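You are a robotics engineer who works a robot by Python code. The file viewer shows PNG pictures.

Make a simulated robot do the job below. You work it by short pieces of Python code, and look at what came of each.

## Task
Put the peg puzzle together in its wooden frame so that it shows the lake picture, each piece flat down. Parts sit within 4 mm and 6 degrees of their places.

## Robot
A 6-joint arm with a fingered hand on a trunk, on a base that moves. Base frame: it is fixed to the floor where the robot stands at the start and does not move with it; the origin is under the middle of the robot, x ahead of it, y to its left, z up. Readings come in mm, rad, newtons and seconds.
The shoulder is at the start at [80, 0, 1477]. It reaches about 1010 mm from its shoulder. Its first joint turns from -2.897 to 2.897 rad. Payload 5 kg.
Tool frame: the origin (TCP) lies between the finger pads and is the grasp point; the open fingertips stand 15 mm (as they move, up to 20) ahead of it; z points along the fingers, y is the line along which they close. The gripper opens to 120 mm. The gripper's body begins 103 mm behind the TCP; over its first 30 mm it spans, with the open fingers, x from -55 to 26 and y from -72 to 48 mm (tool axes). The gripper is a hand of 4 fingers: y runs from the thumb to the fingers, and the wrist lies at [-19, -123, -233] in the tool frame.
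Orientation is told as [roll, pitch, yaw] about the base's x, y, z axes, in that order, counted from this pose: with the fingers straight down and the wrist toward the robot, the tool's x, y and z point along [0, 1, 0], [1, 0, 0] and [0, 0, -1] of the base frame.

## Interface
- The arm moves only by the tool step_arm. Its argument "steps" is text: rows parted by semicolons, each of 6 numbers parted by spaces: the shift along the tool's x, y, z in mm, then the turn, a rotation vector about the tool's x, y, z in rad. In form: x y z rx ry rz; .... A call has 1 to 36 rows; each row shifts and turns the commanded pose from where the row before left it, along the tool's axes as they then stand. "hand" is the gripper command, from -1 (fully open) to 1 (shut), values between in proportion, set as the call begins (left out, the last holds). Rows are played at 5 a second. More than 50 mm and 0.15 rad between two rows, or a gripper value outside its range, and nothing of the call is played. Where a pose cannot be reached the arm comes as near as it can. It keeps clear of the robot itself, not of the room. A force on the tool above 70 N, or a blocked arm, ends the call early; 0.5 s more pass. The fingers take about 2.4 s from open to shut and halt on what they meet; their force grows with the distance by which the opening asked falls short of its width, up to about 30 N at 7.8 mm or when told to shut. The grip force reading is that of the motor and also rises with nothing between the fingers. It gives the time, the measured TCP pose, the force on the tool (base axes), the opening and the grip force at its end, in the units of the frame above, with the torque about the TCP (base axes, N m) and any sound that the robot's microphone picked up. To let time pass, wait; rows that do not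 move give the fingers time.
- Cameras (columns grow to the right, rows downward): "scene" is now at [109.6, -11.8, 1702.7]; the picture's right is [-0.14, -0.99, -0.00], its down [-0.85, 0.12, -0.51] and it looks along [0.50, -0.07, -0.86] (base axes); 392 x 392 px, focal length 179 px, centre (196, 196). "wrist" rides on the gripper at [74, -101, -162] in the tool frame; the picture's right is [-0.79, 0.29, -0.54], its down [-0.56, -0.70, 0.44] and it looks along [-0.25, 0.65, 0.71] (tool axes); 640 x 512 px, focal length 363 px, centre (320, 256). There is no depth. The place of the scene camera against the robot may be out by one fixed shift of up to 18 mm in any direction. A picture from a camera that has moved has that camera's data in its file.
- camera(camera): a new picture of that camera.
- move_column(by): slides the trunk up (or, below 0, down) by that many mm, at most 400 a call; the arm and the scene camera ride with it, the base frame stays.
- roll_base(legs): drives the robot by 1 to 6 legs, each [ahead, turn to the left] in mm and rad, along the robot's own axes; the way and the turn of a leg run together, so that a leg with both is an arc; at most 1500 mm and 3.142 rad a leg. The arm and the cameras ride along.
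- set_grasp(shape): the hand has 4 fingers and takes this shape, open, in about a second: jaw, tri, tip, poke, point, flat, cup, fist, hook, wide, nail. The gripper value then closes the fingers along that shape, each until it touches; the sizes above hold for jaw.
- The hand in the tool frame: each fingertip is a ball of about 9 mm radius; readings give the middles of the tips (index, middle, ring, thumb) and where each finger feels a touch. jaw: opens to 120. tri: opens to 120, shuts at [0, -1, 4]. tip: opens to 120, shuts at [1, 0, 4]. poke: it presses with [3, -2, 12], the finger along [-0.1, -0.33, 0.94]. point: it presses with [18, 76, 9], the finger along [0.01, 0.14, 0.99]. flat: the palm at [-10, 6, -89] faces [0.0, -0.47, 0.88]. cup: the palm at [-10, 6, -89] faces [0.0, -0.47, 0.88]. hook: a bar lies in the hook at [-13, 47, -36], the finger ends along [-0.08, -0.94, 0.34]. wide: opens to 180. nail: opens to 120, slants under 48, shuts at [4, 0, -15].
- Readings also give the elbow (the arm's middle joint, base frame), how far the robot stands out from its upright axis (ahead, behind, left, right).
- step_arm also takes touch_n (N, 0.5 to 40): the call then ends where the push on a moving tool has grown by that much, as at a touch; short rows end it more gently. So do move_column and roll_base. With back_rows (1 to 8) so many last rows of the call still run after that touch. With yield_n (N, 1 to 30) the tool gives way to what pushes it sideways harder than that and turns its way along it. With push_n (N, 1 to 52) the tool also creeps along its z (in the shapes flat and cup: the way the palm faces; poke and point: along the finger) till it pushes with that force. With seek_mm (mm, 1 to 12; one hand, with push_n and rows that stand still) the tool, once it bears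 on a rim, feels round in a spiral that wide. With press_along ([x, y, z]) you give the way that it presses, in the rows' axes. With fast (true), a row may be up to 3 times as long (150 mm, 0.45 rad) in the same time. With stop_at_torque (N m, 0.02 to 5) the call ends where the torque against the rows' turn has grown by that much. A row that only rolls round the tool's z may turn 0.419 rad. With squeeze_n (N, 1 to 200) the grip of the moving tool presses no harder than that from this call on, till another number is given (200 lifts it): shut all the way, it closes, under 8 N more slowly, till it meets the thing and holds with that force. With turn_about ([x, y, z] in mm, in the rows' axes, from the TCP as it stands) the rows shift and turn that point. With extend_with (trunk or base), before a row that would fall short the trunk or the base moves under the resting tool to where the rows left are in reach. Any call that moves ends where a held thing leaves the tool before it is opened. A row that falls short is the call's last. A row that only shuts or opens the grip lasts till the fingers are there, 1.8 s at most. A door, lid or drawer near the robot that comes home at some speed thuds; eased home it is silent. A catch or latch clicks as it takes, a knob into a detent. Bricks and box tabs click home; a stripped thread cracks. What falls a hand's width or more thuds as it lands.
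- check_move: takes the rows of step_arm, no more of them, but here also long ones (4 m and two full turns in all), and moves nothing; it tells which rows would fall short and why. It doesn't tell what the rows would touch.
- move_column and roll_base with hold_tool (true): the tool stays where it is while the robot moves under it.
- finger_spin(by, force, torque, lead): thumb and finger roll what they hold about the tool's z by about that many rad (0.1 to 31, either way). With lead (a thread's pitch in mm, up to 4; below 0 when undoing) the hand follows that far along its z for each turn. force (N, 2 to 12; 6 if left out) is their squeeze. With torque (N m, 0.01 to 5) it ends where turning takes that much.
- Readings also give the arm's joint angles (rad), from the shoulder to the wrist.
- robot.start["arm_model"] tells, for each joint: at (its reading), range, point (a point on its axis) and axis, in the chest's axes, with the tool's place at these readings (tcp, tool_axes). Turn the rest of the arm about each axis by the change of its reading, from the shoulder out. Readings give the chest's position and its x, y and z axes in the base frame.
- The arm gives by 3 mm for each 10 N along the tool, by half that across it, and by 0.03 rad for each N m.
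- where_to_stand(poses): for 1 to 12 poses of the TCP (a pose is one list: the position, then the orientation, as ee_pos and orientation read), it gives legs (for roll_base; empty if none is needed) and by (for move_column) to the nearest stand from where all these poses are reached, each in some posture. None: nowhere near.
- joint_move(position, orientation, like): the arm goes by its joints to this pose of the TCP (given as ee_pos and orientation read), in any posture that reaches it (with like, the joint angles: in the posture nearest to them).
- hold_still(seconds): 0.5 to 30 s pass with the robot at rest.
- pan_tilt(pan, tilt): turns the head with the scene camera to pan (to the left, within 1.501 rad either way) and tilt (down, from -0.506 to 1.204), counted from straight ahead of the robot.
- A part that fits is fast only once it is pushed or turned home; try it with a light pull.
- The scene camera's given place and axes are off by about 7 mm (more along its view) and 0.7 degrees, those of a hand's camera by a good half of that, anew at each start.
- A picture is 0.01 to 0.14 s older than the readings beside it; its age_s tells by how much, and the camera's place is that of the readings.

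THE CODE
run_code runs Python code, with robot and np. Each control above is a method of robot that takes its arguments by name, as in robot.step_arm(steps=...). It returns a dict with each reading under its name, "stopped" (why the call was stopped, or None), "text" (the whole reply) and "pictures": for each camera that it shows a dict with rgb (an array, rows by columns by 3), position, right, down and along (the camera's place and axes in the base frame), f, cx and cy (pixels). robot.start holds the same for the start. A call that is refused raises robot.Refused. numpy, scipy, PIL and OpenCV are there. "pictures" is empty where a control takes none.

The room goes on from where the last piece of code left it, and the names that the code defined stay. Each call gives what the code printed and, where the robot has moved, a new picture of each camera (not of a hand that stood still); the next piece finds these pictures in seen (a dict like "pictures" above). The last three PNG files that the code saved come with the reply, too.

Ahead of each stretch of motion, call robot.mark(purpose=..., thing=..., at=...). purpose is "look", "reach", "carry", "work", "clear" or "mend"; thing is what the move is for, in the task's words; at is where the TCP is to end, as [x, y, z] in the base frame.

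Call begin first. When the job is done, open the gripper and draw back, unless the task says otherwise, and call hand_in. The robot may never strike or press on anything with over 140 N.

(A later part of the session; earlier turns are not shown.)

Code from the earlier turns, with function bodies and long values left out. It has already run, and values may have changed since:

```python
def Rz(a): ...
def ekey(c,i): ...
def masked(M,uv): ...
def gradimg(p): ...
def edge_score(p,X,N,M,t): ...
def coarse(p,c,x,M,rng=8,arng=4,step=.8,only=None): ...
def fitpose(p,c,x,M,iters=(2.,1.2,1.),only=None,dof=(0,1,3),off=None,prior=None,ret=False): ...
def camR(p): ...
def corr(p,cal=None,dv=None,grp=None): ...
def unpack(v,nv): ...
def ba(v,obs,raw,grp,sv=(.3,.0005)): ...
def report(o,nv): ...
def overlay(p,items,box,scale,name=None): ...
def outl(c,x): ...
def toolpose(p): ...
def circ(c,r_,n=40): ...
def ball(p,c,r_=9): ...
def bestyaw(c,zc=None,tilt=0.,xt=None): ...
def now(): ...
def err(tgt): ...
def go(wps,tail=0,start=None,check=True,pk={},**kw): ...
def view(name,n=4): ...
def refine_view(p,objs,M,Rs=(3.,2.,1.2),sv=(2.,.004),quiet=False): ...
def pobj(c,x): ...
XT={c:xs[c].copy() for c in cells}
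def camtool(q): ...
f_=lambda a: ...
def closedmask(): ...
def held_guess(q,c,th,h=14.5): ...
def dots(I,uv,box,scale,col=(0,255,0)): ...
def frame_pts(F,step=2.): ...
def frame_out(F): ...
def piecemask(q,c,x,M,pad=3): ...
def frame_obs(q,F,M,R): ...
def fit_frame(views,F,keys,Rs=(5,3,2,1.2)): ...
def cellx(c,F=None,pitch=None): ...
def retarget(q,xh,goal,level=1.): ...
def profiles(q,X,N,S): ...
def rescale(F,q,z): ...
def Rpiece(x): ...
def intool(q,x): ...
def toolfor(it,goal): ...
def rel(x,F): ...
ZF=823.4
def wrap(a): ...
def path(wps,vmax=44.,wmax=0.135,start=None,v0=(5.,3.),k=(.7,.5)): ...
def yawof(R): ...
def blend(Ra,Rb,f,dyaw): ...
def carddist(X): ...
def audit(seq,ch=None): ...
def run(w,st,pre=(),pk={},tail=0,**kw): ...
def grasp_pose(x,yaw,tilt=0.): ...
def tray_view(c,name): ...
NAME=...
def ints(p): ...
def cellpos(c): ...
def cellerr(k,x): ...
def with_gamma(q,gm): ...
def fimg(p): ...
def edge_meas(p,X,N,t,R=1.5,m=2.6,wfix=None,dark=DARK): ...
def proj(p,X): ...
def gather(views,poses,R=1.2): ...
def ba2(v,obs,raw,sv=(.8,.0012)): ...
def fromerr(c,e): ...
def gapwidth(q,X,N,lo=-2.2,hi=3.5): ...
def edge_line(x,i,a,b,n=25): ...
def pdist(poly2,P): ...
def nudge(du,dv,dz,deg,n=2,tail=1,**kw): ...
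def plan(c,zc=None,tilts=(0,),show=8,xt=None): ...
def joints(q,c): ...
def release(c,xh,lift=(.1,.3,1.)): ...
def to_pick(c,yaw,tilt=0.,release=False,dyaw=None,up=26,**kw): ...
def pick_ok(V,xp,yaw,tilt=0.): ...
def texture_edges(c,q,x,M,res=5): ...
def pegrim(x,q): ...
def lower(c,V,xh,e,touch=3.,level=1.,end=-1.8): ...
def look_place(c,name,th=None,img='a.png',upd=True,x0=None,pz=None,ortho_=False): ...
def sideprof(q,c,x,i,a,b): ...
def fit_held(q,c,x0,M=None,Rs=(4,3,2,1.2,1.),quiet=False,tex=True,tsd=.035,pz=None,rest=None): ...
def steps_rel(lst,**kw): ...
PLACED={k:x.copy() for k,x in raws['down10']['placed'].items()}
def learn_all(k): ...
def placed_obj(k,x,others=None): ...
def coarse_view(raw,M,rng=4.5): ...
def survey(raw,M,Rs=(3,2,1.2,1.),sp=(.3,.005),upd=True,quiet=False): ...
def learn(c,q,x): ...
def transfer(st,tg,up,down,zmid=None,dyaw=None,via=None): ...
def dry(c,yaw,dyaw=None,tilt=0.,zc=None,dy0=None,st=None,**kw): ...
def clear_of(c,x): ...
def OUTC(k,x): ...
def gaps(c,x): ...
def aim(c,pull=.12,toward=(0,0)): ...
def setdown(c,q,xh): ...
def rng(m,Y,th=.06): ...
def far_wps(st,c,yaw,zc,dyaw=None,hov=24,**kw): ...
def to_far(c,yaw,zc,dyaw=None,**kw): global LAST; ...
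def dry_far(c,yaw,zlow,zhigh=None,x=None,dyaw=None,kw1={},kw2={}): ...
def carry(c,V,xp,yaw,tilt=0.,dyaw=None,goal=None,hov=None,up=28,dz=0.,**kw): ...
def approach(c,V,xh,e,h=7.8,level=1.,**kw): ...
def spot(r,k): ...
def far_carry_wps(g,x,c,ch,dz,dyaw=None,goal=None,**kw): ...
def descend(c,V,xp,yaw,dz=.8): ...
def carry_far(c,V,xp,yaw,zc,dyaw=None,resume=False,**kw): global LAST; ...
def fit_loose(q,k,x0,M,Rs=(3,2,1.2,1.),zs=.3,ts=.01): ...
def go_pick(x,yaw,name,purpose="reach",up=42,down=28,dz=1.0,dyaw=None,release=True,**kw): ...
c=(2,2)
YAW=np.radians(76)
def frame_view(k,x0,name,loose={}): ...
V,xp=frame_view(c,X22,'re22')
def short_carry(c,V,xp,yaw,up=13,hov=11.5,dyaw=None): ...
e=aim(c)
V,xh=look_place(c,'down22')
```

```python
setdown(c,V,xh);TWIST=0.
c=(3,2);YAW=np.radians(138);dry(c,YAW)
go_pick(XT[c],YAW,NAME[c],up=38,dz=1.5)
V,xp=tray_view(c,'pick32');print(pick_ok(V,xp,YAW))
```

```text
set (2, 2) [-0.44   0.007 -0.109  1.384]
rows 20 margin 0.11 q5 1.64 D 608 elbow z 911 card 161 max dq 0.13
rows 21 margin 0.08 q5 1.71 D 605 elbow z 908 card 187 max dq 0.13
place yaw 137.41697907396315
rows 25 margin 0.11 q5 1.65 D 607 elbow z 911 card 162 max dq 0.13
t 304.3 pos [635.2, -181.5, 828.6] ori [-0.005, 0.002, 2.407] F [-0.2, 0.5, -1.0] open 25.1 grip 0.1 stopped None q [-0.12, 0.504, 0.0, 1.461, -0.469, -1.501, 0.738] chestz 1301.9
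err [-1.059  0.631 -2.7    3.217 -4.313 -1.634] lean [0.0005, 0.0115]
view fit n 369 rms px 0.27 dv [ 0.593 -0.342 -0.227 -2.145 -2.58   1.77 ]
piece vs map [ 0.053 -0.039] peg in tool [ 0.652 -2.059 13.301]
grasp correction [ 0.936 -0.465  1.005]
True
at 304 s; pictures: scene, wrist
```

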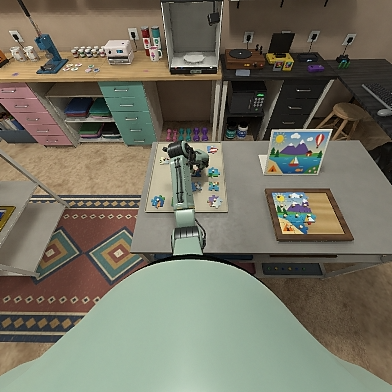

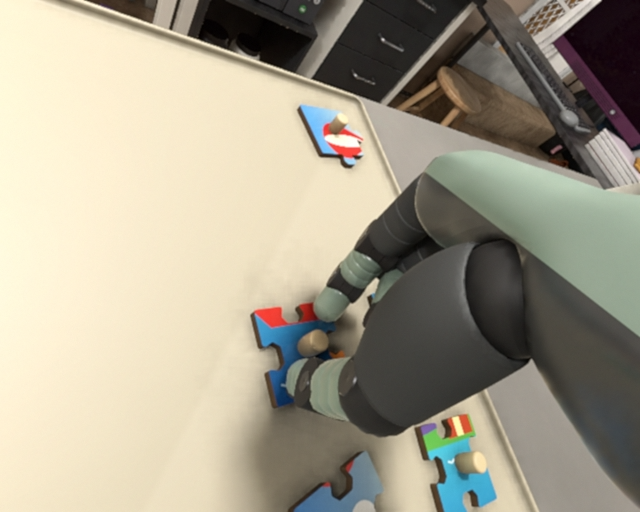

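```python
carry(c,V,xp,YAW)
V,xh=look_place(c,'hov32');e=aim(c)
```

```text
texture points 27 15
rows 25 margin 0.06 q5 1.72 D 607 elbow z 906 card 187 max dq 0.13
t 310.4 pos [971.7, 299.7, 849.8] ori [0.001, -0.007, 2.402] F [0.5, 0.3, 0.1] open 6.4 grip 9.9 stopped None q [1.073, 0.353, 0.0, 1.789, 0.215, -1.515, -0.309] chestz 1301.9
err [-1.433 -0.905 -0.453  2.456  7.262  1.563] lean [0.0005, 0.0117]
dv [ 0.742  0.5    0.336 -0.809 -1.366 -2.067] frame {0: (50, 0.04), 2: (1, -0.12), 3: (38, 0.8), 4: (122, -0.11), 6: (43, 0.17), 7: (35, -0.11)}
   (0, 0) n 383 rms 0.26 off [-0.89  -0.05   0.325] moved [ 0.078 -0.107]
   (0, 1) n 221 rms 0.31 off [-0.995  0.701  0.281] moved [ 0.111 -0.053]
   (1, 0) n 322 rms 0.19 off [-0.88  -0.302  0.081] moved [ 0.062 -0.064]
   (2, 0) n 364 rms 0.23 off [-0.583 -0.852  0.422] moved [ 0.163 -0.01 ]
   (3, 0) n 258 rms 0.40 off [-0.793 -1.081 -0.038] moved [-0.167 -0.056]
   (1, 1) n 170 rms 0.31 off [-1.2    0.071  0.11 ] moved [-0.029 -0.057]
   (2, 1) n 168 rms 0.21 off [-0.39  -0.039  1.274] moved [-0.279  0.033]
   (3, 1) n 252 rms 0.26 off [ 0.169 -0.646  0.847] moved [-0.    0.04]
   (0, 2) n 292 rms 0.31 off [-1.214  0.969  0.294] moved [0.178 0.062]
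   (1, 2) n 147 rms 0.28 off [-1.282  1.059  0.678] moved [-0.908  0.447]
   (2, 2) n 235 rms 0.18 off [-0.019  1.328  1.122] moved [-1.304  0.47 ]
held n 174 30 rms px 0.19 tilt [-0.358 -2.052] sd [0.066 0.206 0.366] [0.145 0.434 0.343]
HELD off [-0.173  1.967 12.866  2.886] in tool [ 1.528 -0.116 12.579]
aim [0.687 0.028 0.    0.254] {'wall': 0.66, (2, 1): 1.45, (3, 1): 0.09, (2, 2): 0.0}
at 310 s; pictures: scene, wrist, a.png
```

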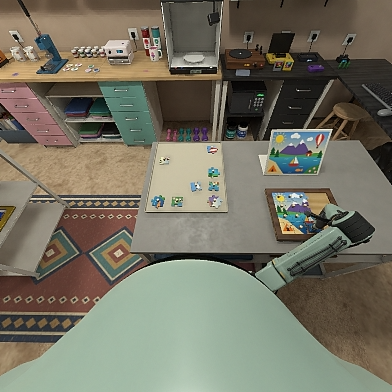

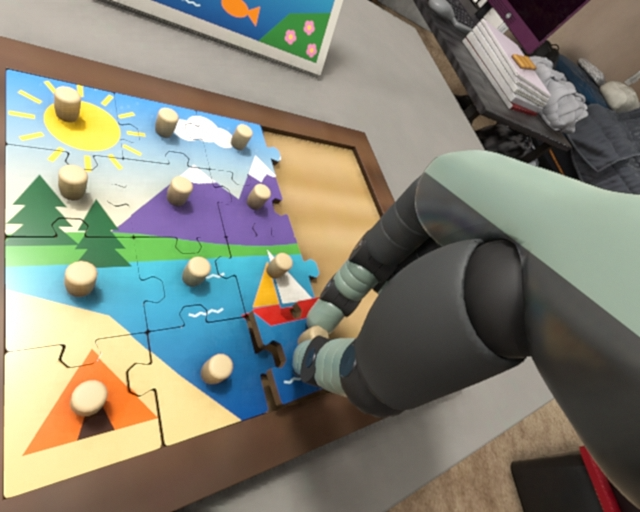

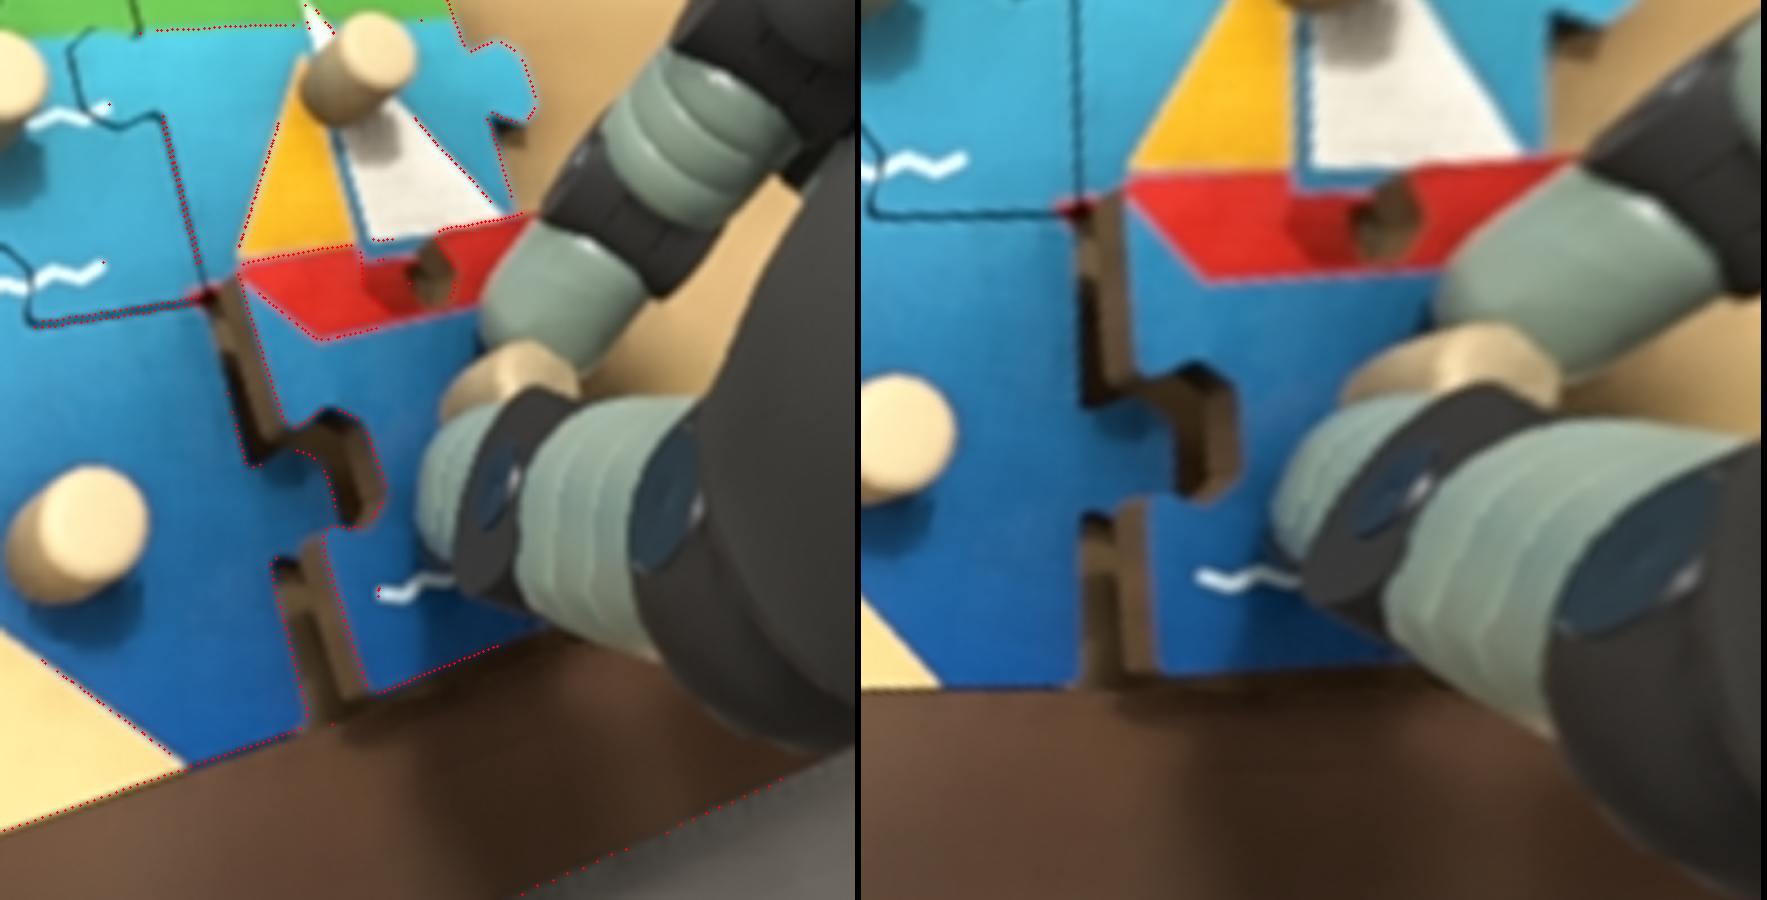

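```python
approach(c,V,xh,e); V,xh=look_place(c,'low32'); e=aim(c)
```

```text
t 311.7 pos [975.2, 301.1, 842.9] ori [0.02, -0.029, 2.354] F [-0.5, -0.2, 0.4] open 6.4 grip 10.2 stopped None q [1.08, 0.328, 0.0, 1.799, 0.215, -1.473, -0.271] chestz 1301.9
dv [ 0.418 -1.449 -0.39  -0.882 -2.225 -1.6  ] frame {0: (50, -0.05), 3: (44, 0.52), 4: (117, -0.04), 6: (35, 0.3), 7: (40, 0.12)}
   (0, 0) n 258 rms 0.31 off [-0.814 -0.05   0.364] moved [0.002 0.076]
   (0, 1) n 214 rms 0.28 off [-0.982  0.707  0.222] moved [-0.005  0.014]
   (1, 0) n 228 rms 0.20 off [-0.91  -0.253  0.123] moved [-0.05  -0.028]
   (2, 0) n 294 rms 0.25 off [-0.643 -0.842  0.411] moved [-0.012 -0.06 ]
   (3, 0) n 244 rms 0.40 off [-0.884 -1.097  0.102] moved [ 0.013 -0.092]
   (1, 1) n 184 rms 0.26 off [-1.17   0.128  0.157] moved [-0.056  0.032]
   (2, 1) n 196 rms 0.23 off [-0.478  0.02   1.376] moved [-0.062 -0.086]
   (3, 1) n 208 rms 0.22 off [ 0.092 -0.73   0.779] moved [ 0.081 -0.081]
   (0, 2) n 300 rms 0.32 off [-1.12   0.987  0.299] moved [-0.014  0.095]
   (1, 2) n 159 rms 0.31 off [-1.108  0.902  0.779] moved [0.163 0.168]
   (2, 2) n 298 rms 0.17 off [0.1   1.354 1.098] moved [-0.022  0.12 ]
held n 174 30 rms px 0.21 tilt [-0.511  1.076] sd [0.064 0.165 0.309] [0.158 0.421 0.351]
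HELD off [ 0.903 -0.029  7.768  1.022] in tool [ 1.856 -0.043 12.477]
aim [ 0.786 -0.102  0.     0.228] {'wall': 0.55, (2, 1): 1.72, (3, 1): 0.05, (2, 2): -0.04}
at 312 s; pictures: scene, wrist, a.png
```

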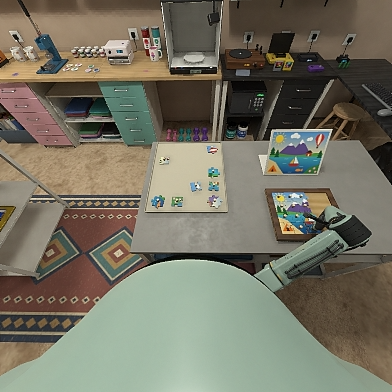

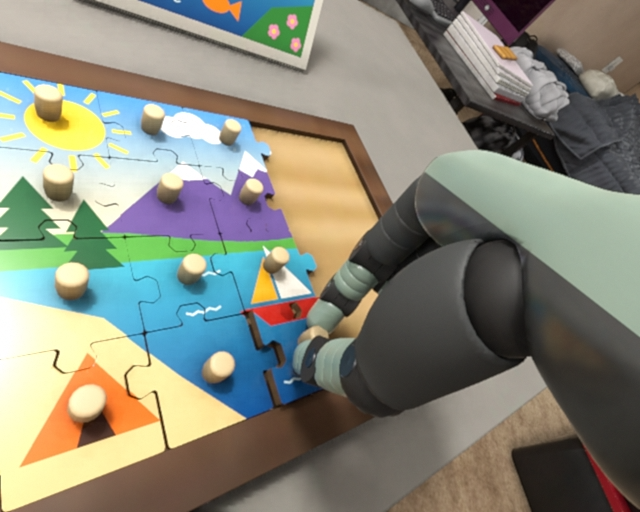

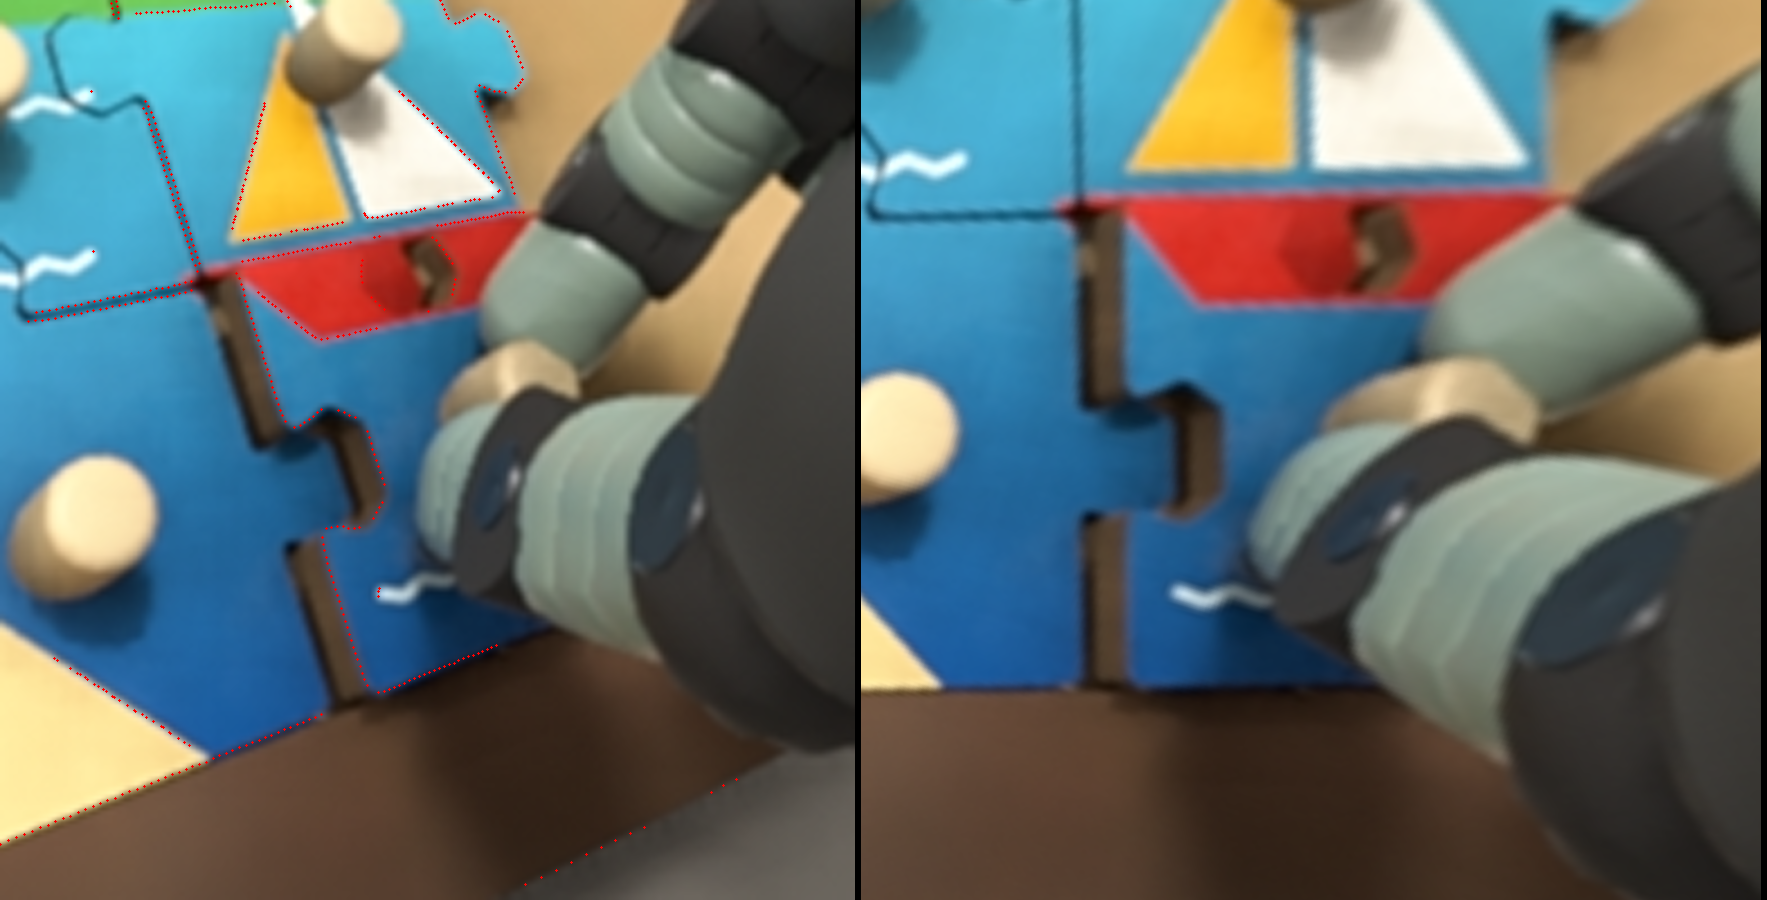

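```python
e=np.array([0.72,0.0,0,0.5]);lower(c,V,xh,e,level=0,touch=5.); V,xh=look_place(c,'down32')
```

```text
t 313.6 pos [974.2, 302.2, 835.7] ori [0.02, -0.033, 2.346] F [-1.0, -0.6, 1.9] open 6.4 grip 10.1 stopped None q [1.079, 0.319, 0.0, 1.787, 0.209, -1.45, -0.267] chestz 1302.0
of 8 rows
dv [-1.213  0.111  0.325 -2.038 -1.967 -3.331] frame {0: (50, -0.01), 3: (44, 0.65), 4: (116, -0.1), 6: (37, 0.3), 7: (40, 0.17)}
   (0, 0) n 239 rms 0.28 off [-0.785 -0.029  0.329] moved [-0.019  0.03 ]
   (0, 1) n 213 rms 0.28 off [-1.009  0.737  0.279] moved [-0.031 -0.027]
   (1, 0) n 206 rms 0.18 off [-0.926 -0.247  0.103] moved [-0.006 -0.016]
   (2, 0) n 297 rms 0.25 off [-0.649 -0.796  0.435] moved [-0.046 -0.004]
   (3, 0) n 251 rms 0.43 off [-0.903 -1.119  0.146] moved [ 0.022 -0.02 ]
   (1, 1) n 174 rms 0.25 off [-1.188  0.094  0.065] moved [ 0.034 -0.019]
   (2, 1) n 196 rms 0.24 off [-0.474  0.071  1.501] moved [-0.051  0.006]
   (3, 1) n 201 rms 0.22 off [ 0.094 -0.734  0.737] moved [0.004 0.002]
   (0, 2) n 296 rms 0.35 off [-1.09   1.059  0.29 ] moved [-0.071  0.033]
   (1, 2) n 174 rms 0.25 off [-1.114  0.99   0.843] moved [-0.088 -0.002]
   (2, 2) n 332 rms 0.21 off [0.34  1.137 1.422] moved [0.227 0.232]
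held n 77 30 rms px 0.26 tilt [ 0.025 -0.544] sd [0.109 0.274 0.548] [0.312 1.099 0.686]
HELD off [ 1.853 -0.14  -0.615  0.494] in tool [ 1.124  0.536 13.472]
at 314 s; pictures: scene, wrist, a.png
```

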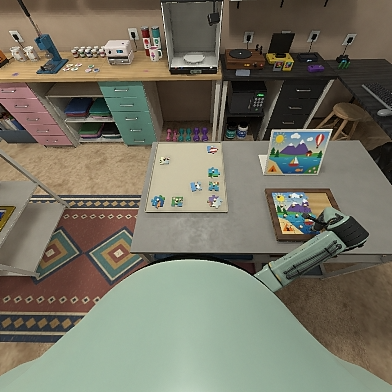

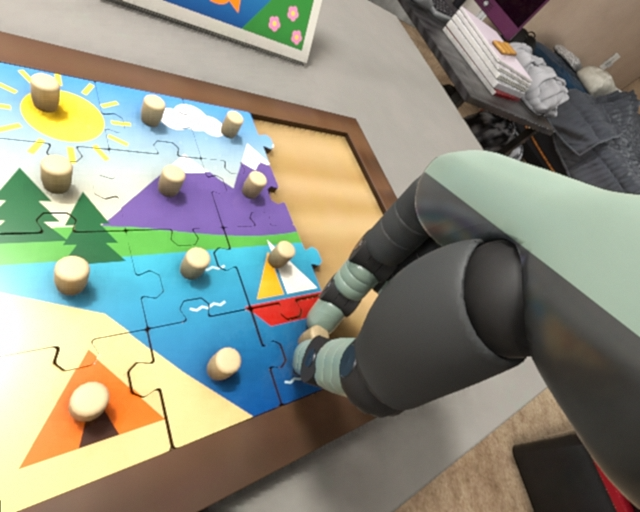

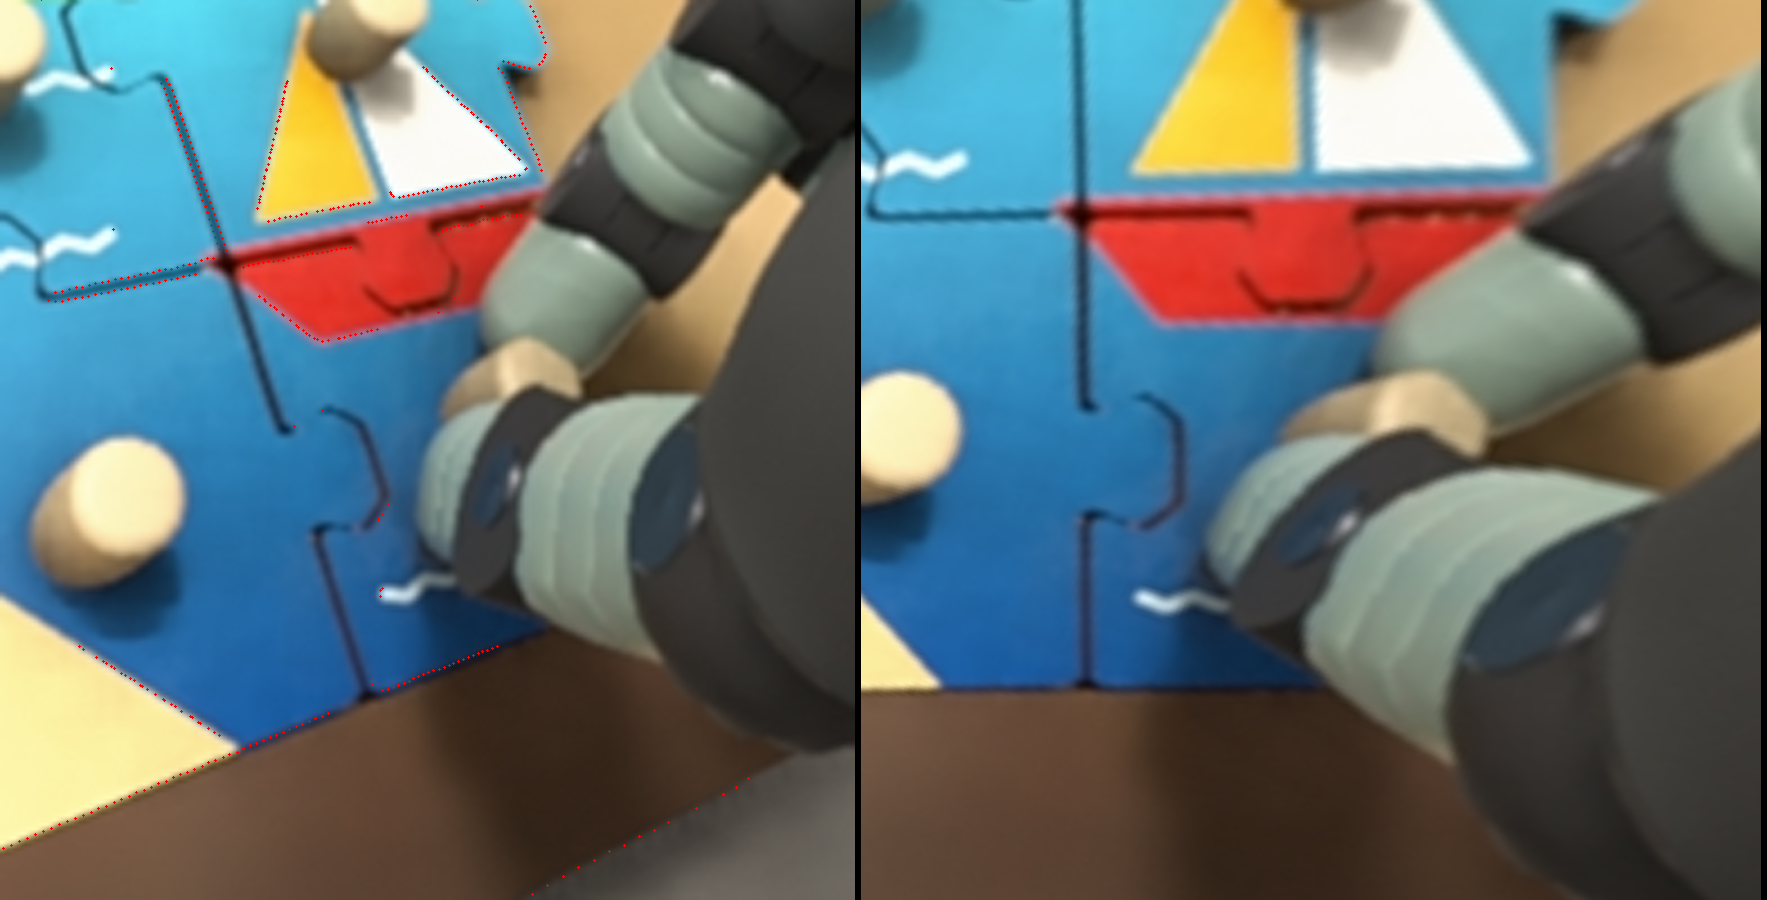

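```python
robot.mark(purpose="work",thing=NAME[c],at=ints(now()[0]+[0,-2,0]))
steps_rel([(-.7,0,.7,0),(-1.7,0,.8,0),(-2.6,0,.8,0),(-2.6,0,.6,0)])
V,xh=look_place(c,'down32b')
```

```text
t 314.5 pos [973.3, 299.1, 835.5] ori [0.02, -0.033, 2.346] F [0.1, 2.1, 3.9] open 6.4 grip 10.1 stopped None q [1.075, 0.314, 0.0, 1.794, 0.206, -1.452, -0.264] chestz 1302.0
dv [ 0.518 -0.886  0.023 -0.82  -2.522 -2.221] frame {0: (50, -0.07), 3: (43, 0.26), 4: (117, -0.04), 6: (33, 0.4), 7: (40, 0.56)}
   (0, 0) n 254 rms 0.29 off [-0.741 -0.002  0.352] moved [-0.025  0.045]
   (0, 1) n 208 rms 0.28 off [-0.893  0.773  0.24 ] moved [-0.031  0.118]
   (1, 0) n 238 rms 0.19 off [-0.884 -0.197  0.066] moved [-0.049  0.044]
   (2, 0) n 274 rms 0.25 off [-0.598 -0.786  0.391] moved [-0.009  0.051]
   (3, 0) n 270 rms 0.40 off [-0.919 -1.131  0.097] moved [ 0.011 -0.016]
   (1, 1) n 181 rms 0.25 off [-1.144  0.14   0.103] moved [-0.045  0.046]
   (2, 1) n 136 rms 0.27 off [-0.626  0.089  1.403] moved [-0.024 -0.151]
   (3, 1) n 180 rms 0.30 off [-0.239 -0.763  0.86 ] moved [ 0.017 -0.333]
   (0, 2) n 293 rms 0.36 off [-0.954  1.101  0.264] moved [-0.038  0.138]
   (1, 2) n 180 rms 0.28 off [-0.97   0.959  0.837] moved [0.037 0.143]
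   (2, 2) n 302 rms 0.19 off [-0.286  0.83   0.013] moved [ 0.283 -0.638]
held n 85 27 rms px 0.34 tilt [0.782 0.829] sd [0.154 0.27  0.538] [0.491 1.595 1.264]
HELD off [-0.376 -0.218 -0.724  0.425] in tool [ 0.896  0.23  13.72 ]
at 315 s; pictures: scene, wrist, a.png
```

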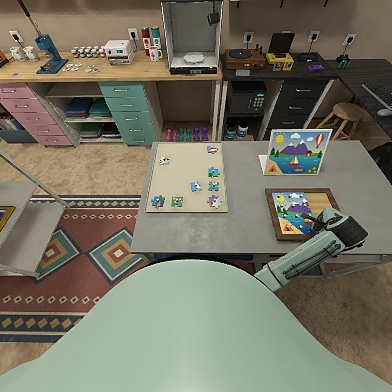

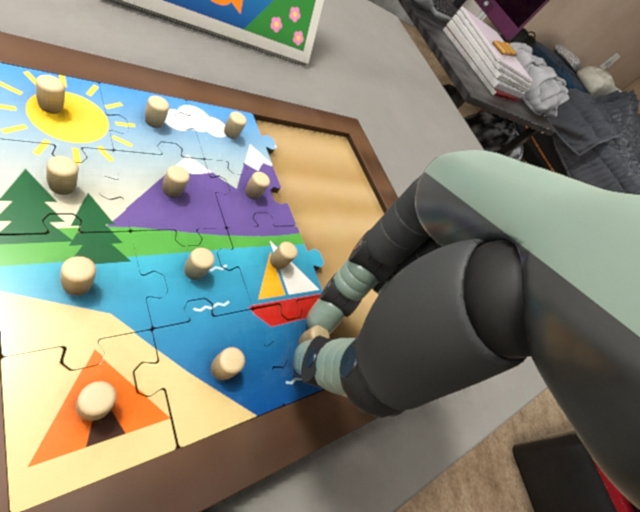

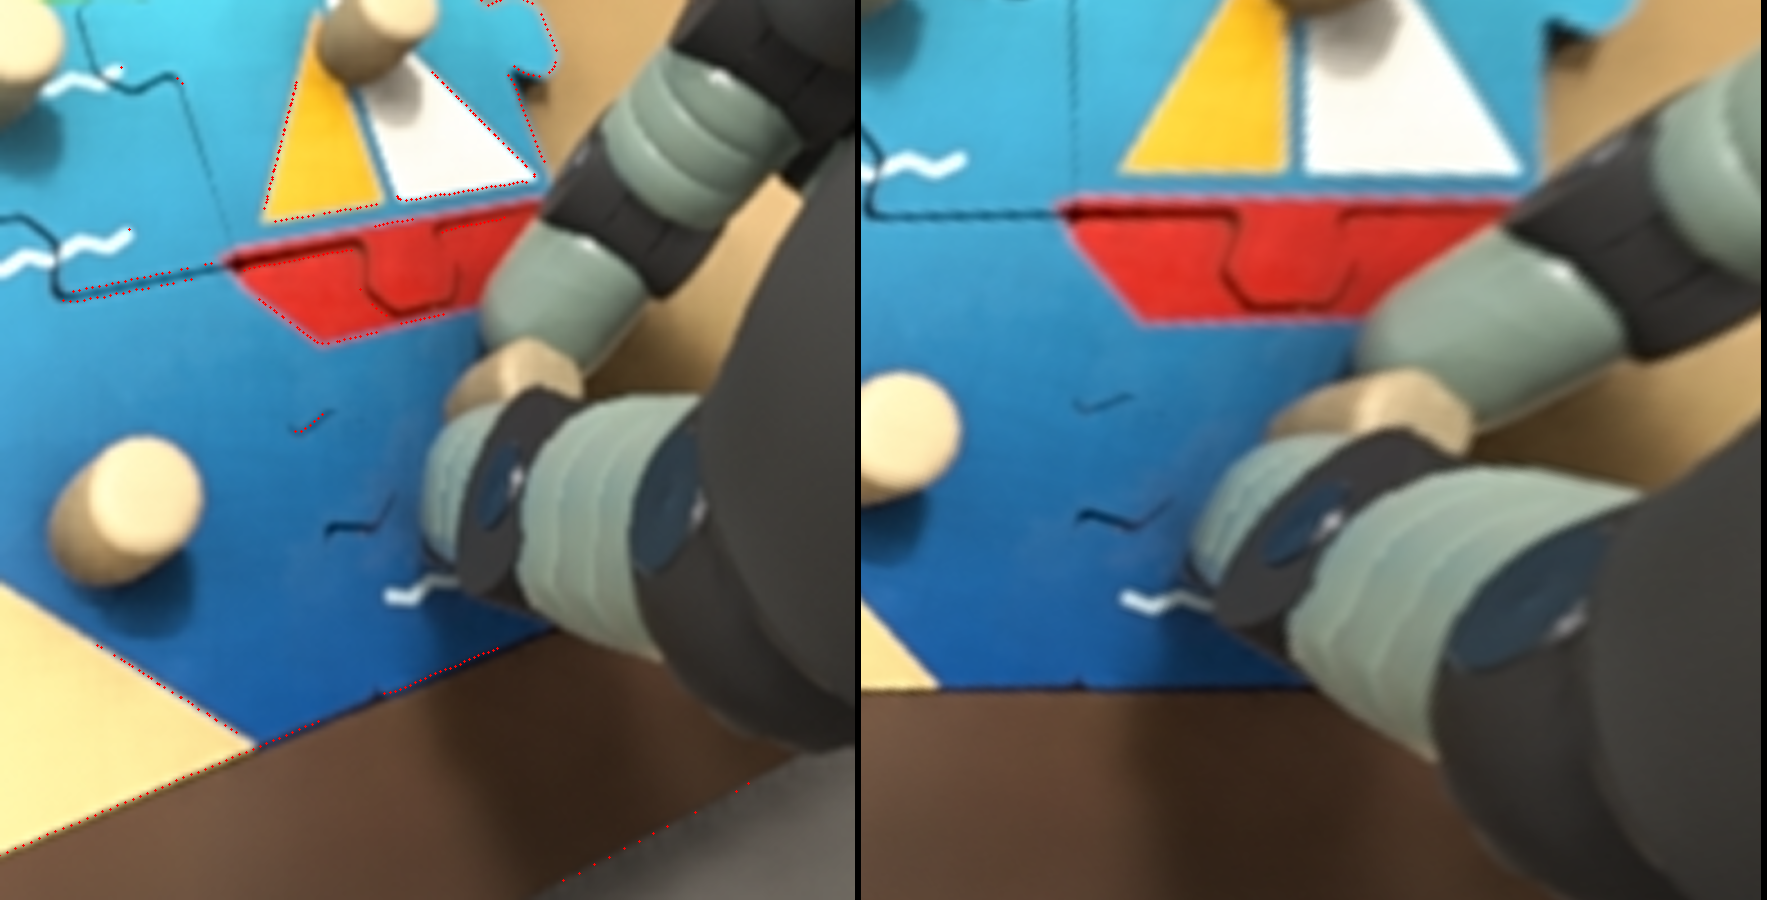

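```python
PLACED[c]=fromerr(c,[-0.6,-0.4,0,0.3]);PLACED[c][2]=ZF
c=(0,3);YAW=np.radians(228);dry(c,YAW)
go_pick(XT[c],YAW,NAME[c],up=38,dz=1.5)
V,xp=tray_view(c,'pick03');print(pick_ok(V,xp,YAW))
```

```text
rows 21 margin 0.03 q5 1.80 D 569 elbow z 903 card 209 max dq 0.12
rows 21 margin 0.24 q5 1.76 D 647 elbow z 929 card 112 max dq 0.11
place yaw 127.76171852253682
rows 27 margin 0.03 q5 1.81 D 568 elbow z 903 card 209 max dq 0.11
t 321.5 pos [724.7, -189.0, 830.0] ori [-0.001, -0.001, -2.301] F [0.0, -0.1, -0.1] open 24.1 grip 0.1 stopped None q [0.197, 0.403, 0.0, 1.639, 0.548, -1.676, -0.908] chestz 1301.9
err [ 1.227 -1.178 -0.238 -1.353  0.904  1.783] lean [0.0005, 0.0116]
view fit n 647 rms px 0.36 dv [ 0.513 -0.471  0.077  0.511 -0.61  -1.43 ]
piece vs map [-0.103 -0.037] peg in tool [-0.781 -1.679 15.99 ]
grasp correction [-0.883  1.542 -1.692]
True
at 322 s; pictures: scene, wrist
```

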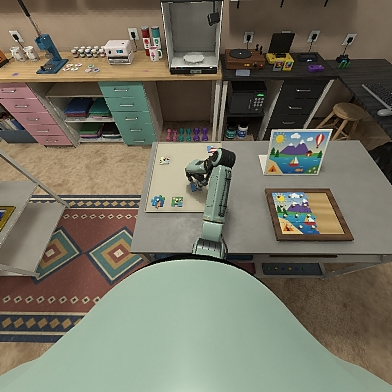

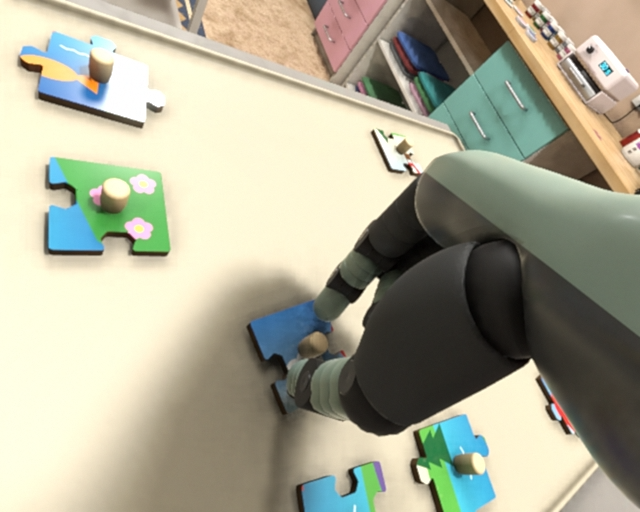

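```python
carry(c,V,xp,YAW)
V,xh=look_place(c,'hov03');e=aim(c)
```

```text
texture points 0 2
rows 25 margin 0.25 q5 1.75 D 647 elbow z 928 card 112 max dq 0.11
t 327.1 pos [819.1, 360.1, 849.3] ori [0.003, -0.003, 2.228] F [-0.2, -0.1, -0.1] open 5.5 grip 10.3 stopped None q [0.86, 0.654, 0.0, 1.276, -0.017, -1.274, 0.021] chestz 1302.0
err [ 0.215  1.216 -0.289 -0.503  4.122  1.307] lean [0.0005, 0.0118]
dv [ 0.154 -0.492 -0.48  -0.929 -0.045 -2.842] frame {3: (33, -0.94), 4: (87, 0.34), 7: (30, 1.14)}
   (0, 1) n 158 rms 0.31 off [-1.019  0.716  0.243] moved [ 0.052 -0.128]
   (1, 1) n 32 rms 0.23 off [-1.234  0.079  0.113] moved [ 0.058 -0.092]
   (0, 2) n 321 rms 0.28 off [-1.097  0.925  0.377] moved [ 0.171 -0.149]
   (1, 2) n 116 rms 0.45 off [-0.954  1.1    0.883] moved [-0.14   0.021]
held n 180 0 rms px 0.16 tilt [-2.115 -1.717] sd [0.026 0.111 0.19 ] [0.087 0.283 0.218]
HELD off [ 0.703  0.569 12.84   1.466] in tool [ 1.697 -0.985 13.628]
aim [-0.668  0.673  0.    -0.291] {'wall': -0.05, (0, 2): -0.08, (1, 2): 1.05}
at 327 s; pictures: scene, wrist, a.png
```

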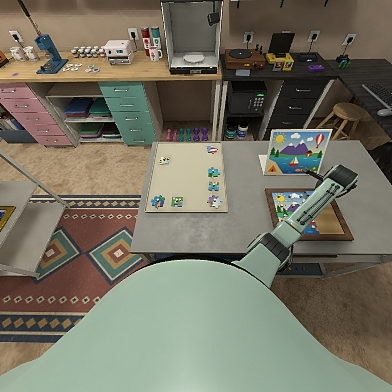

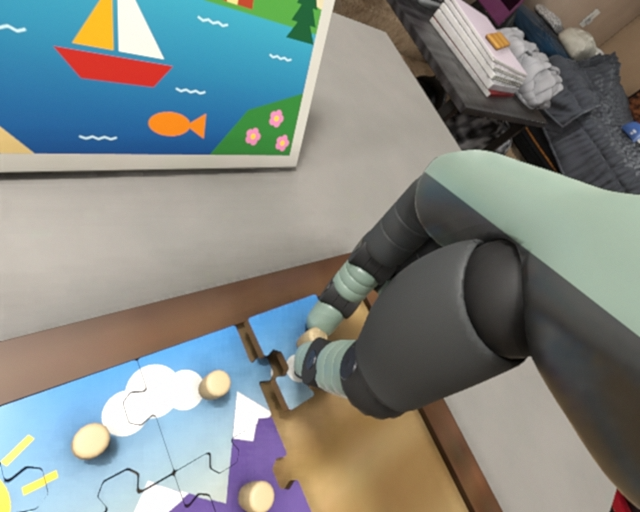

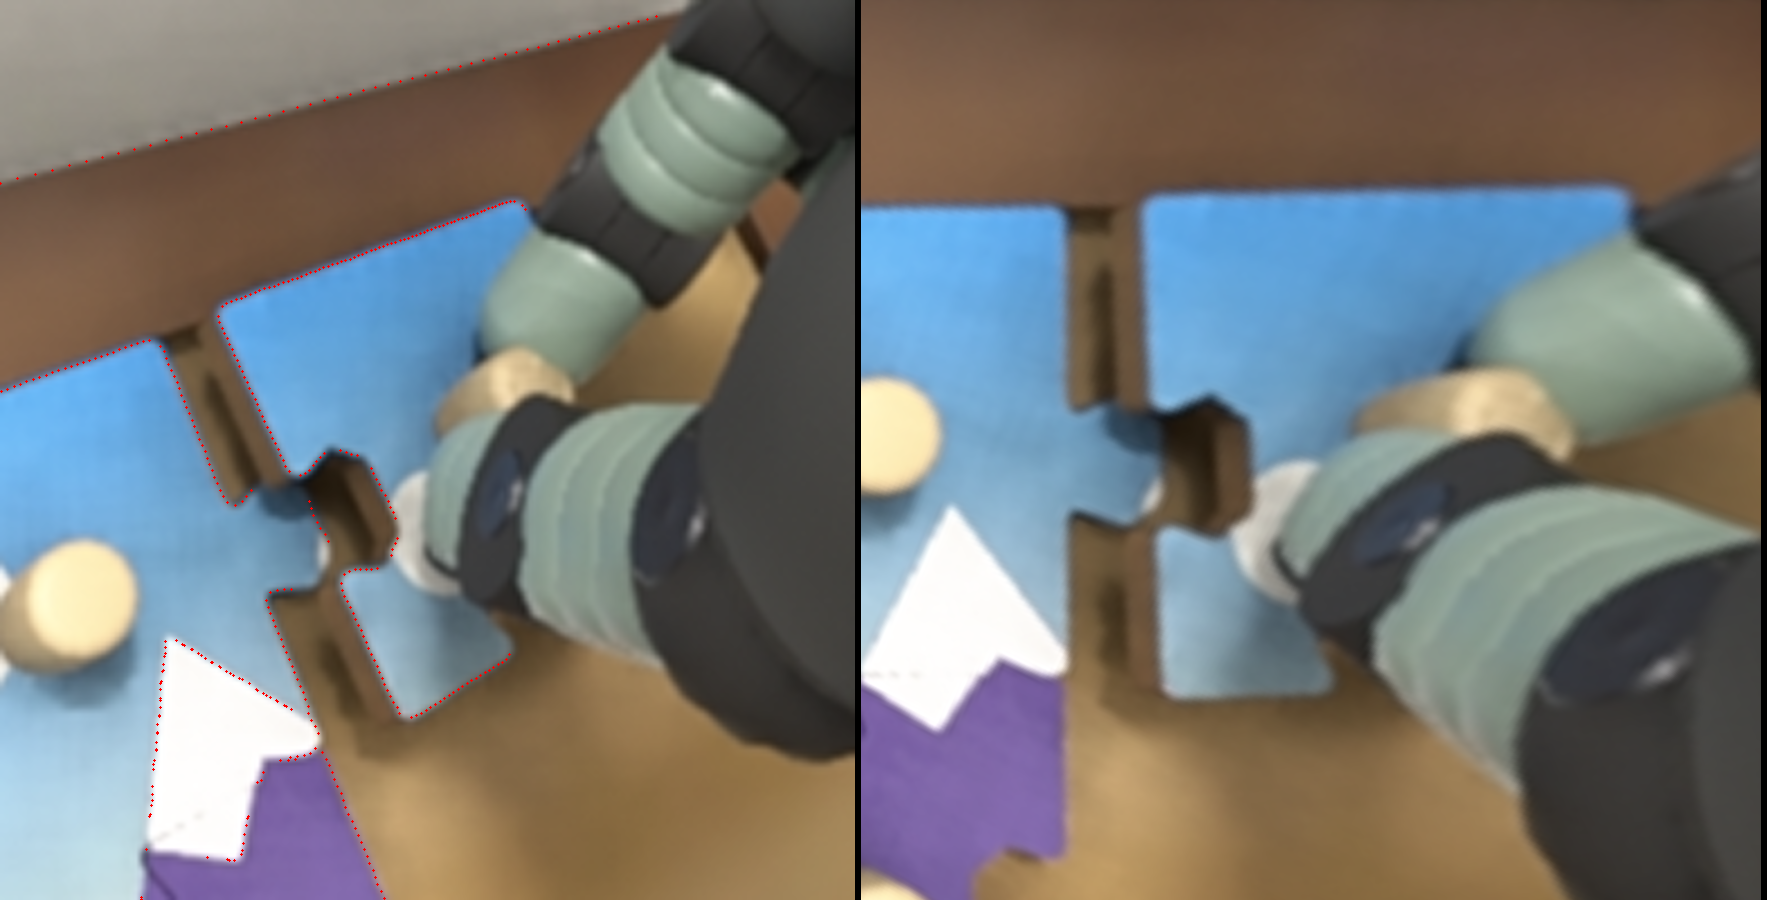

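```python
e=np.array([-0.85,0.68,0,-0.1]);approach(c,V,xh,e); V,xh=look_place(c,'low03'); aim(c)
```

```text
t 328.2 pos [818.9, 356.5, 844.3] ori [-0.002, -0.045, 2.195] F [-1.0, -0.3, 0.0] open 5.5 grip 10.1 stopped None q [0.848, 0.614, 0.0, 1.316, -0.054, -1.232, 0.063] chestz 1301.9
dv [ 0.133 -0.594 -0.072  0.307 -0.26  -3.895] frame {3: (35, -1.09), 4: (90, 0.34), 7: (32, 1.38)}
   (0, 0) n 12 rms 0.36 off [-1.02  -0.008  0.455] moved [-0.005 -0.279]
   (0, 1) n 172 rms 0.32 off [-1.058  0.717  0.216] moved [-0.002 -0.039]
   (1, 1) n 27 rms 0.29 off [-1.331  0.03   0.077] moved [ 0.045 -0.099]
   (0, 2) n 251 rms 0.27 off [-1.139  0.937  0.465] moved [-0.013 -0.042]
   (1, 2) n 106 rms 0.37 off [-0.921  0.982  0.895] moved [0.119 0.028]
held n 178 0 rms px 0.16 tilt [ 0.16  -0.499] sd [0.027 0.117 0.185] [0.093 0.269 0.221]
HELD off [-1.805  1.035  6.986 -0.439] in tool [ 1.714 -1.013 13.577]
aim [-0.678  0.684  0.    -0.347] {'wall': -0.09, (0, 2): -0.12, (1, 2): 0.99}
at 328 s; pictures: scene, wrist, a.png
```

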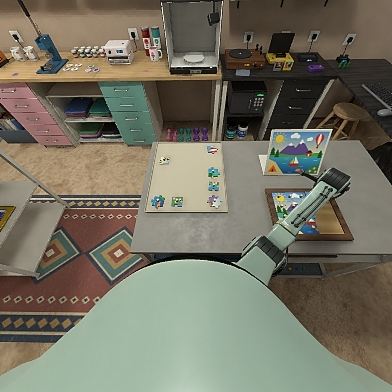

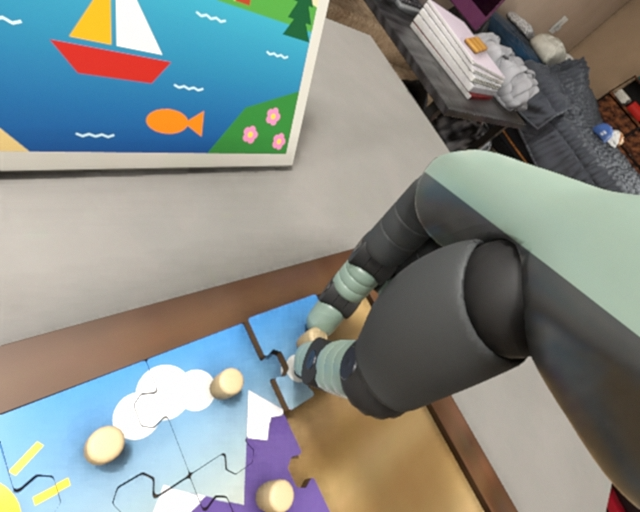

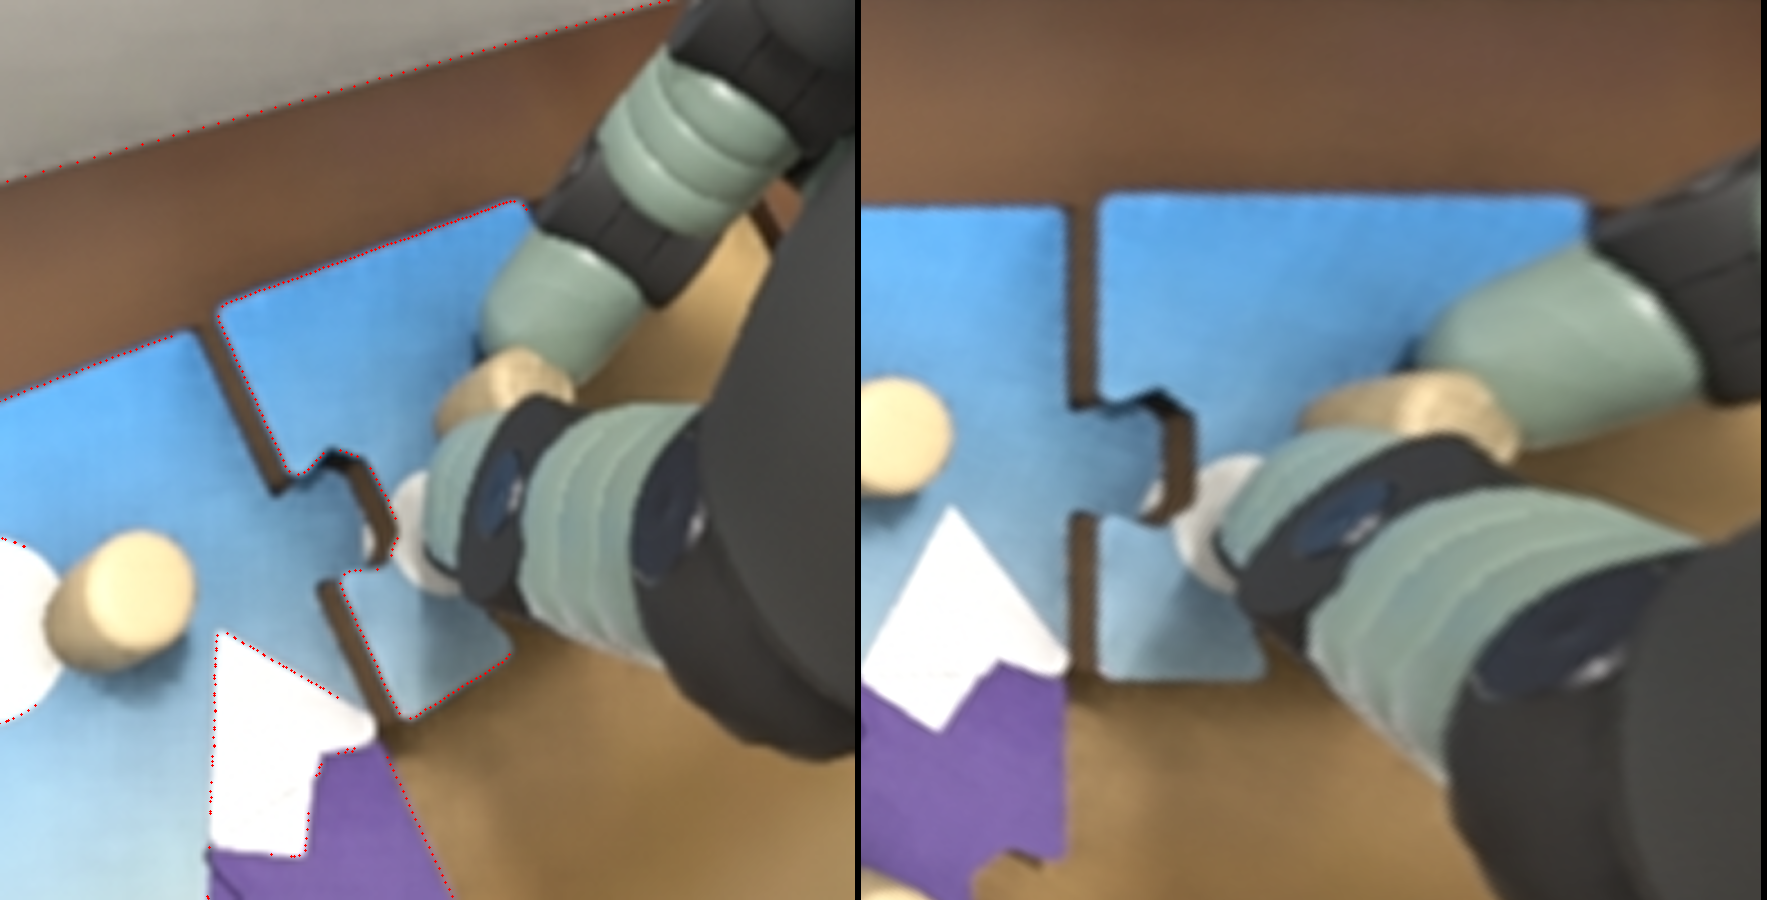

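```python
e=np.array([-0.85,0.6,0,-0.2]);lower(c,V,xh,e,level=0,touch=5.); V,xh=look_place(c,'down03')
```

```text
t 330.2 pos [819.3, 358.6, 837.1] ori [-0.001, -0.046, 2.196] F [0.1, -0.8, 3.2] open 5.5 grip 9.9 stopped None q [0.85, 0.613, 0.0, 1.295, -0.052, -1.208, 0.061] chestz 1302.0
of 8 rows
dv [ 0.355 -1.709 -0.132  0.319  0.039 -4.072] frame {3: (34, -0.82), 4: (88, 0.3), 7: (33, 1.09)}
   (0, 1) n 155 rms 0.34 off [-1.134  0.684  0.221] moved [ 0.03  -0.077]
   (1, 1) n 24 rms 0.31 off [-1.427 -0.008  0.028] moved [ 0.035 -0.097]
   (0, 2) n 240 rms 0.30 off [-1.216  0.918  0.518] moved [ 0.015 -0.078]
   (1, 2) n 93 rms 0.35 off [-1.005  0.927  0.878] moved [ 0.052 -0.086]
held n 94 0 rms px 0.12 tilt [0.576 0.649] sd [0.084 0.547 0.39 ] [0.179 0.852 1.713]
HELD off [-0.438  0.956  0.103 -0.029] in tool [ 1.917 -1.45  13.408]
at 330 s; pictures: scene, wrist, a.png
```

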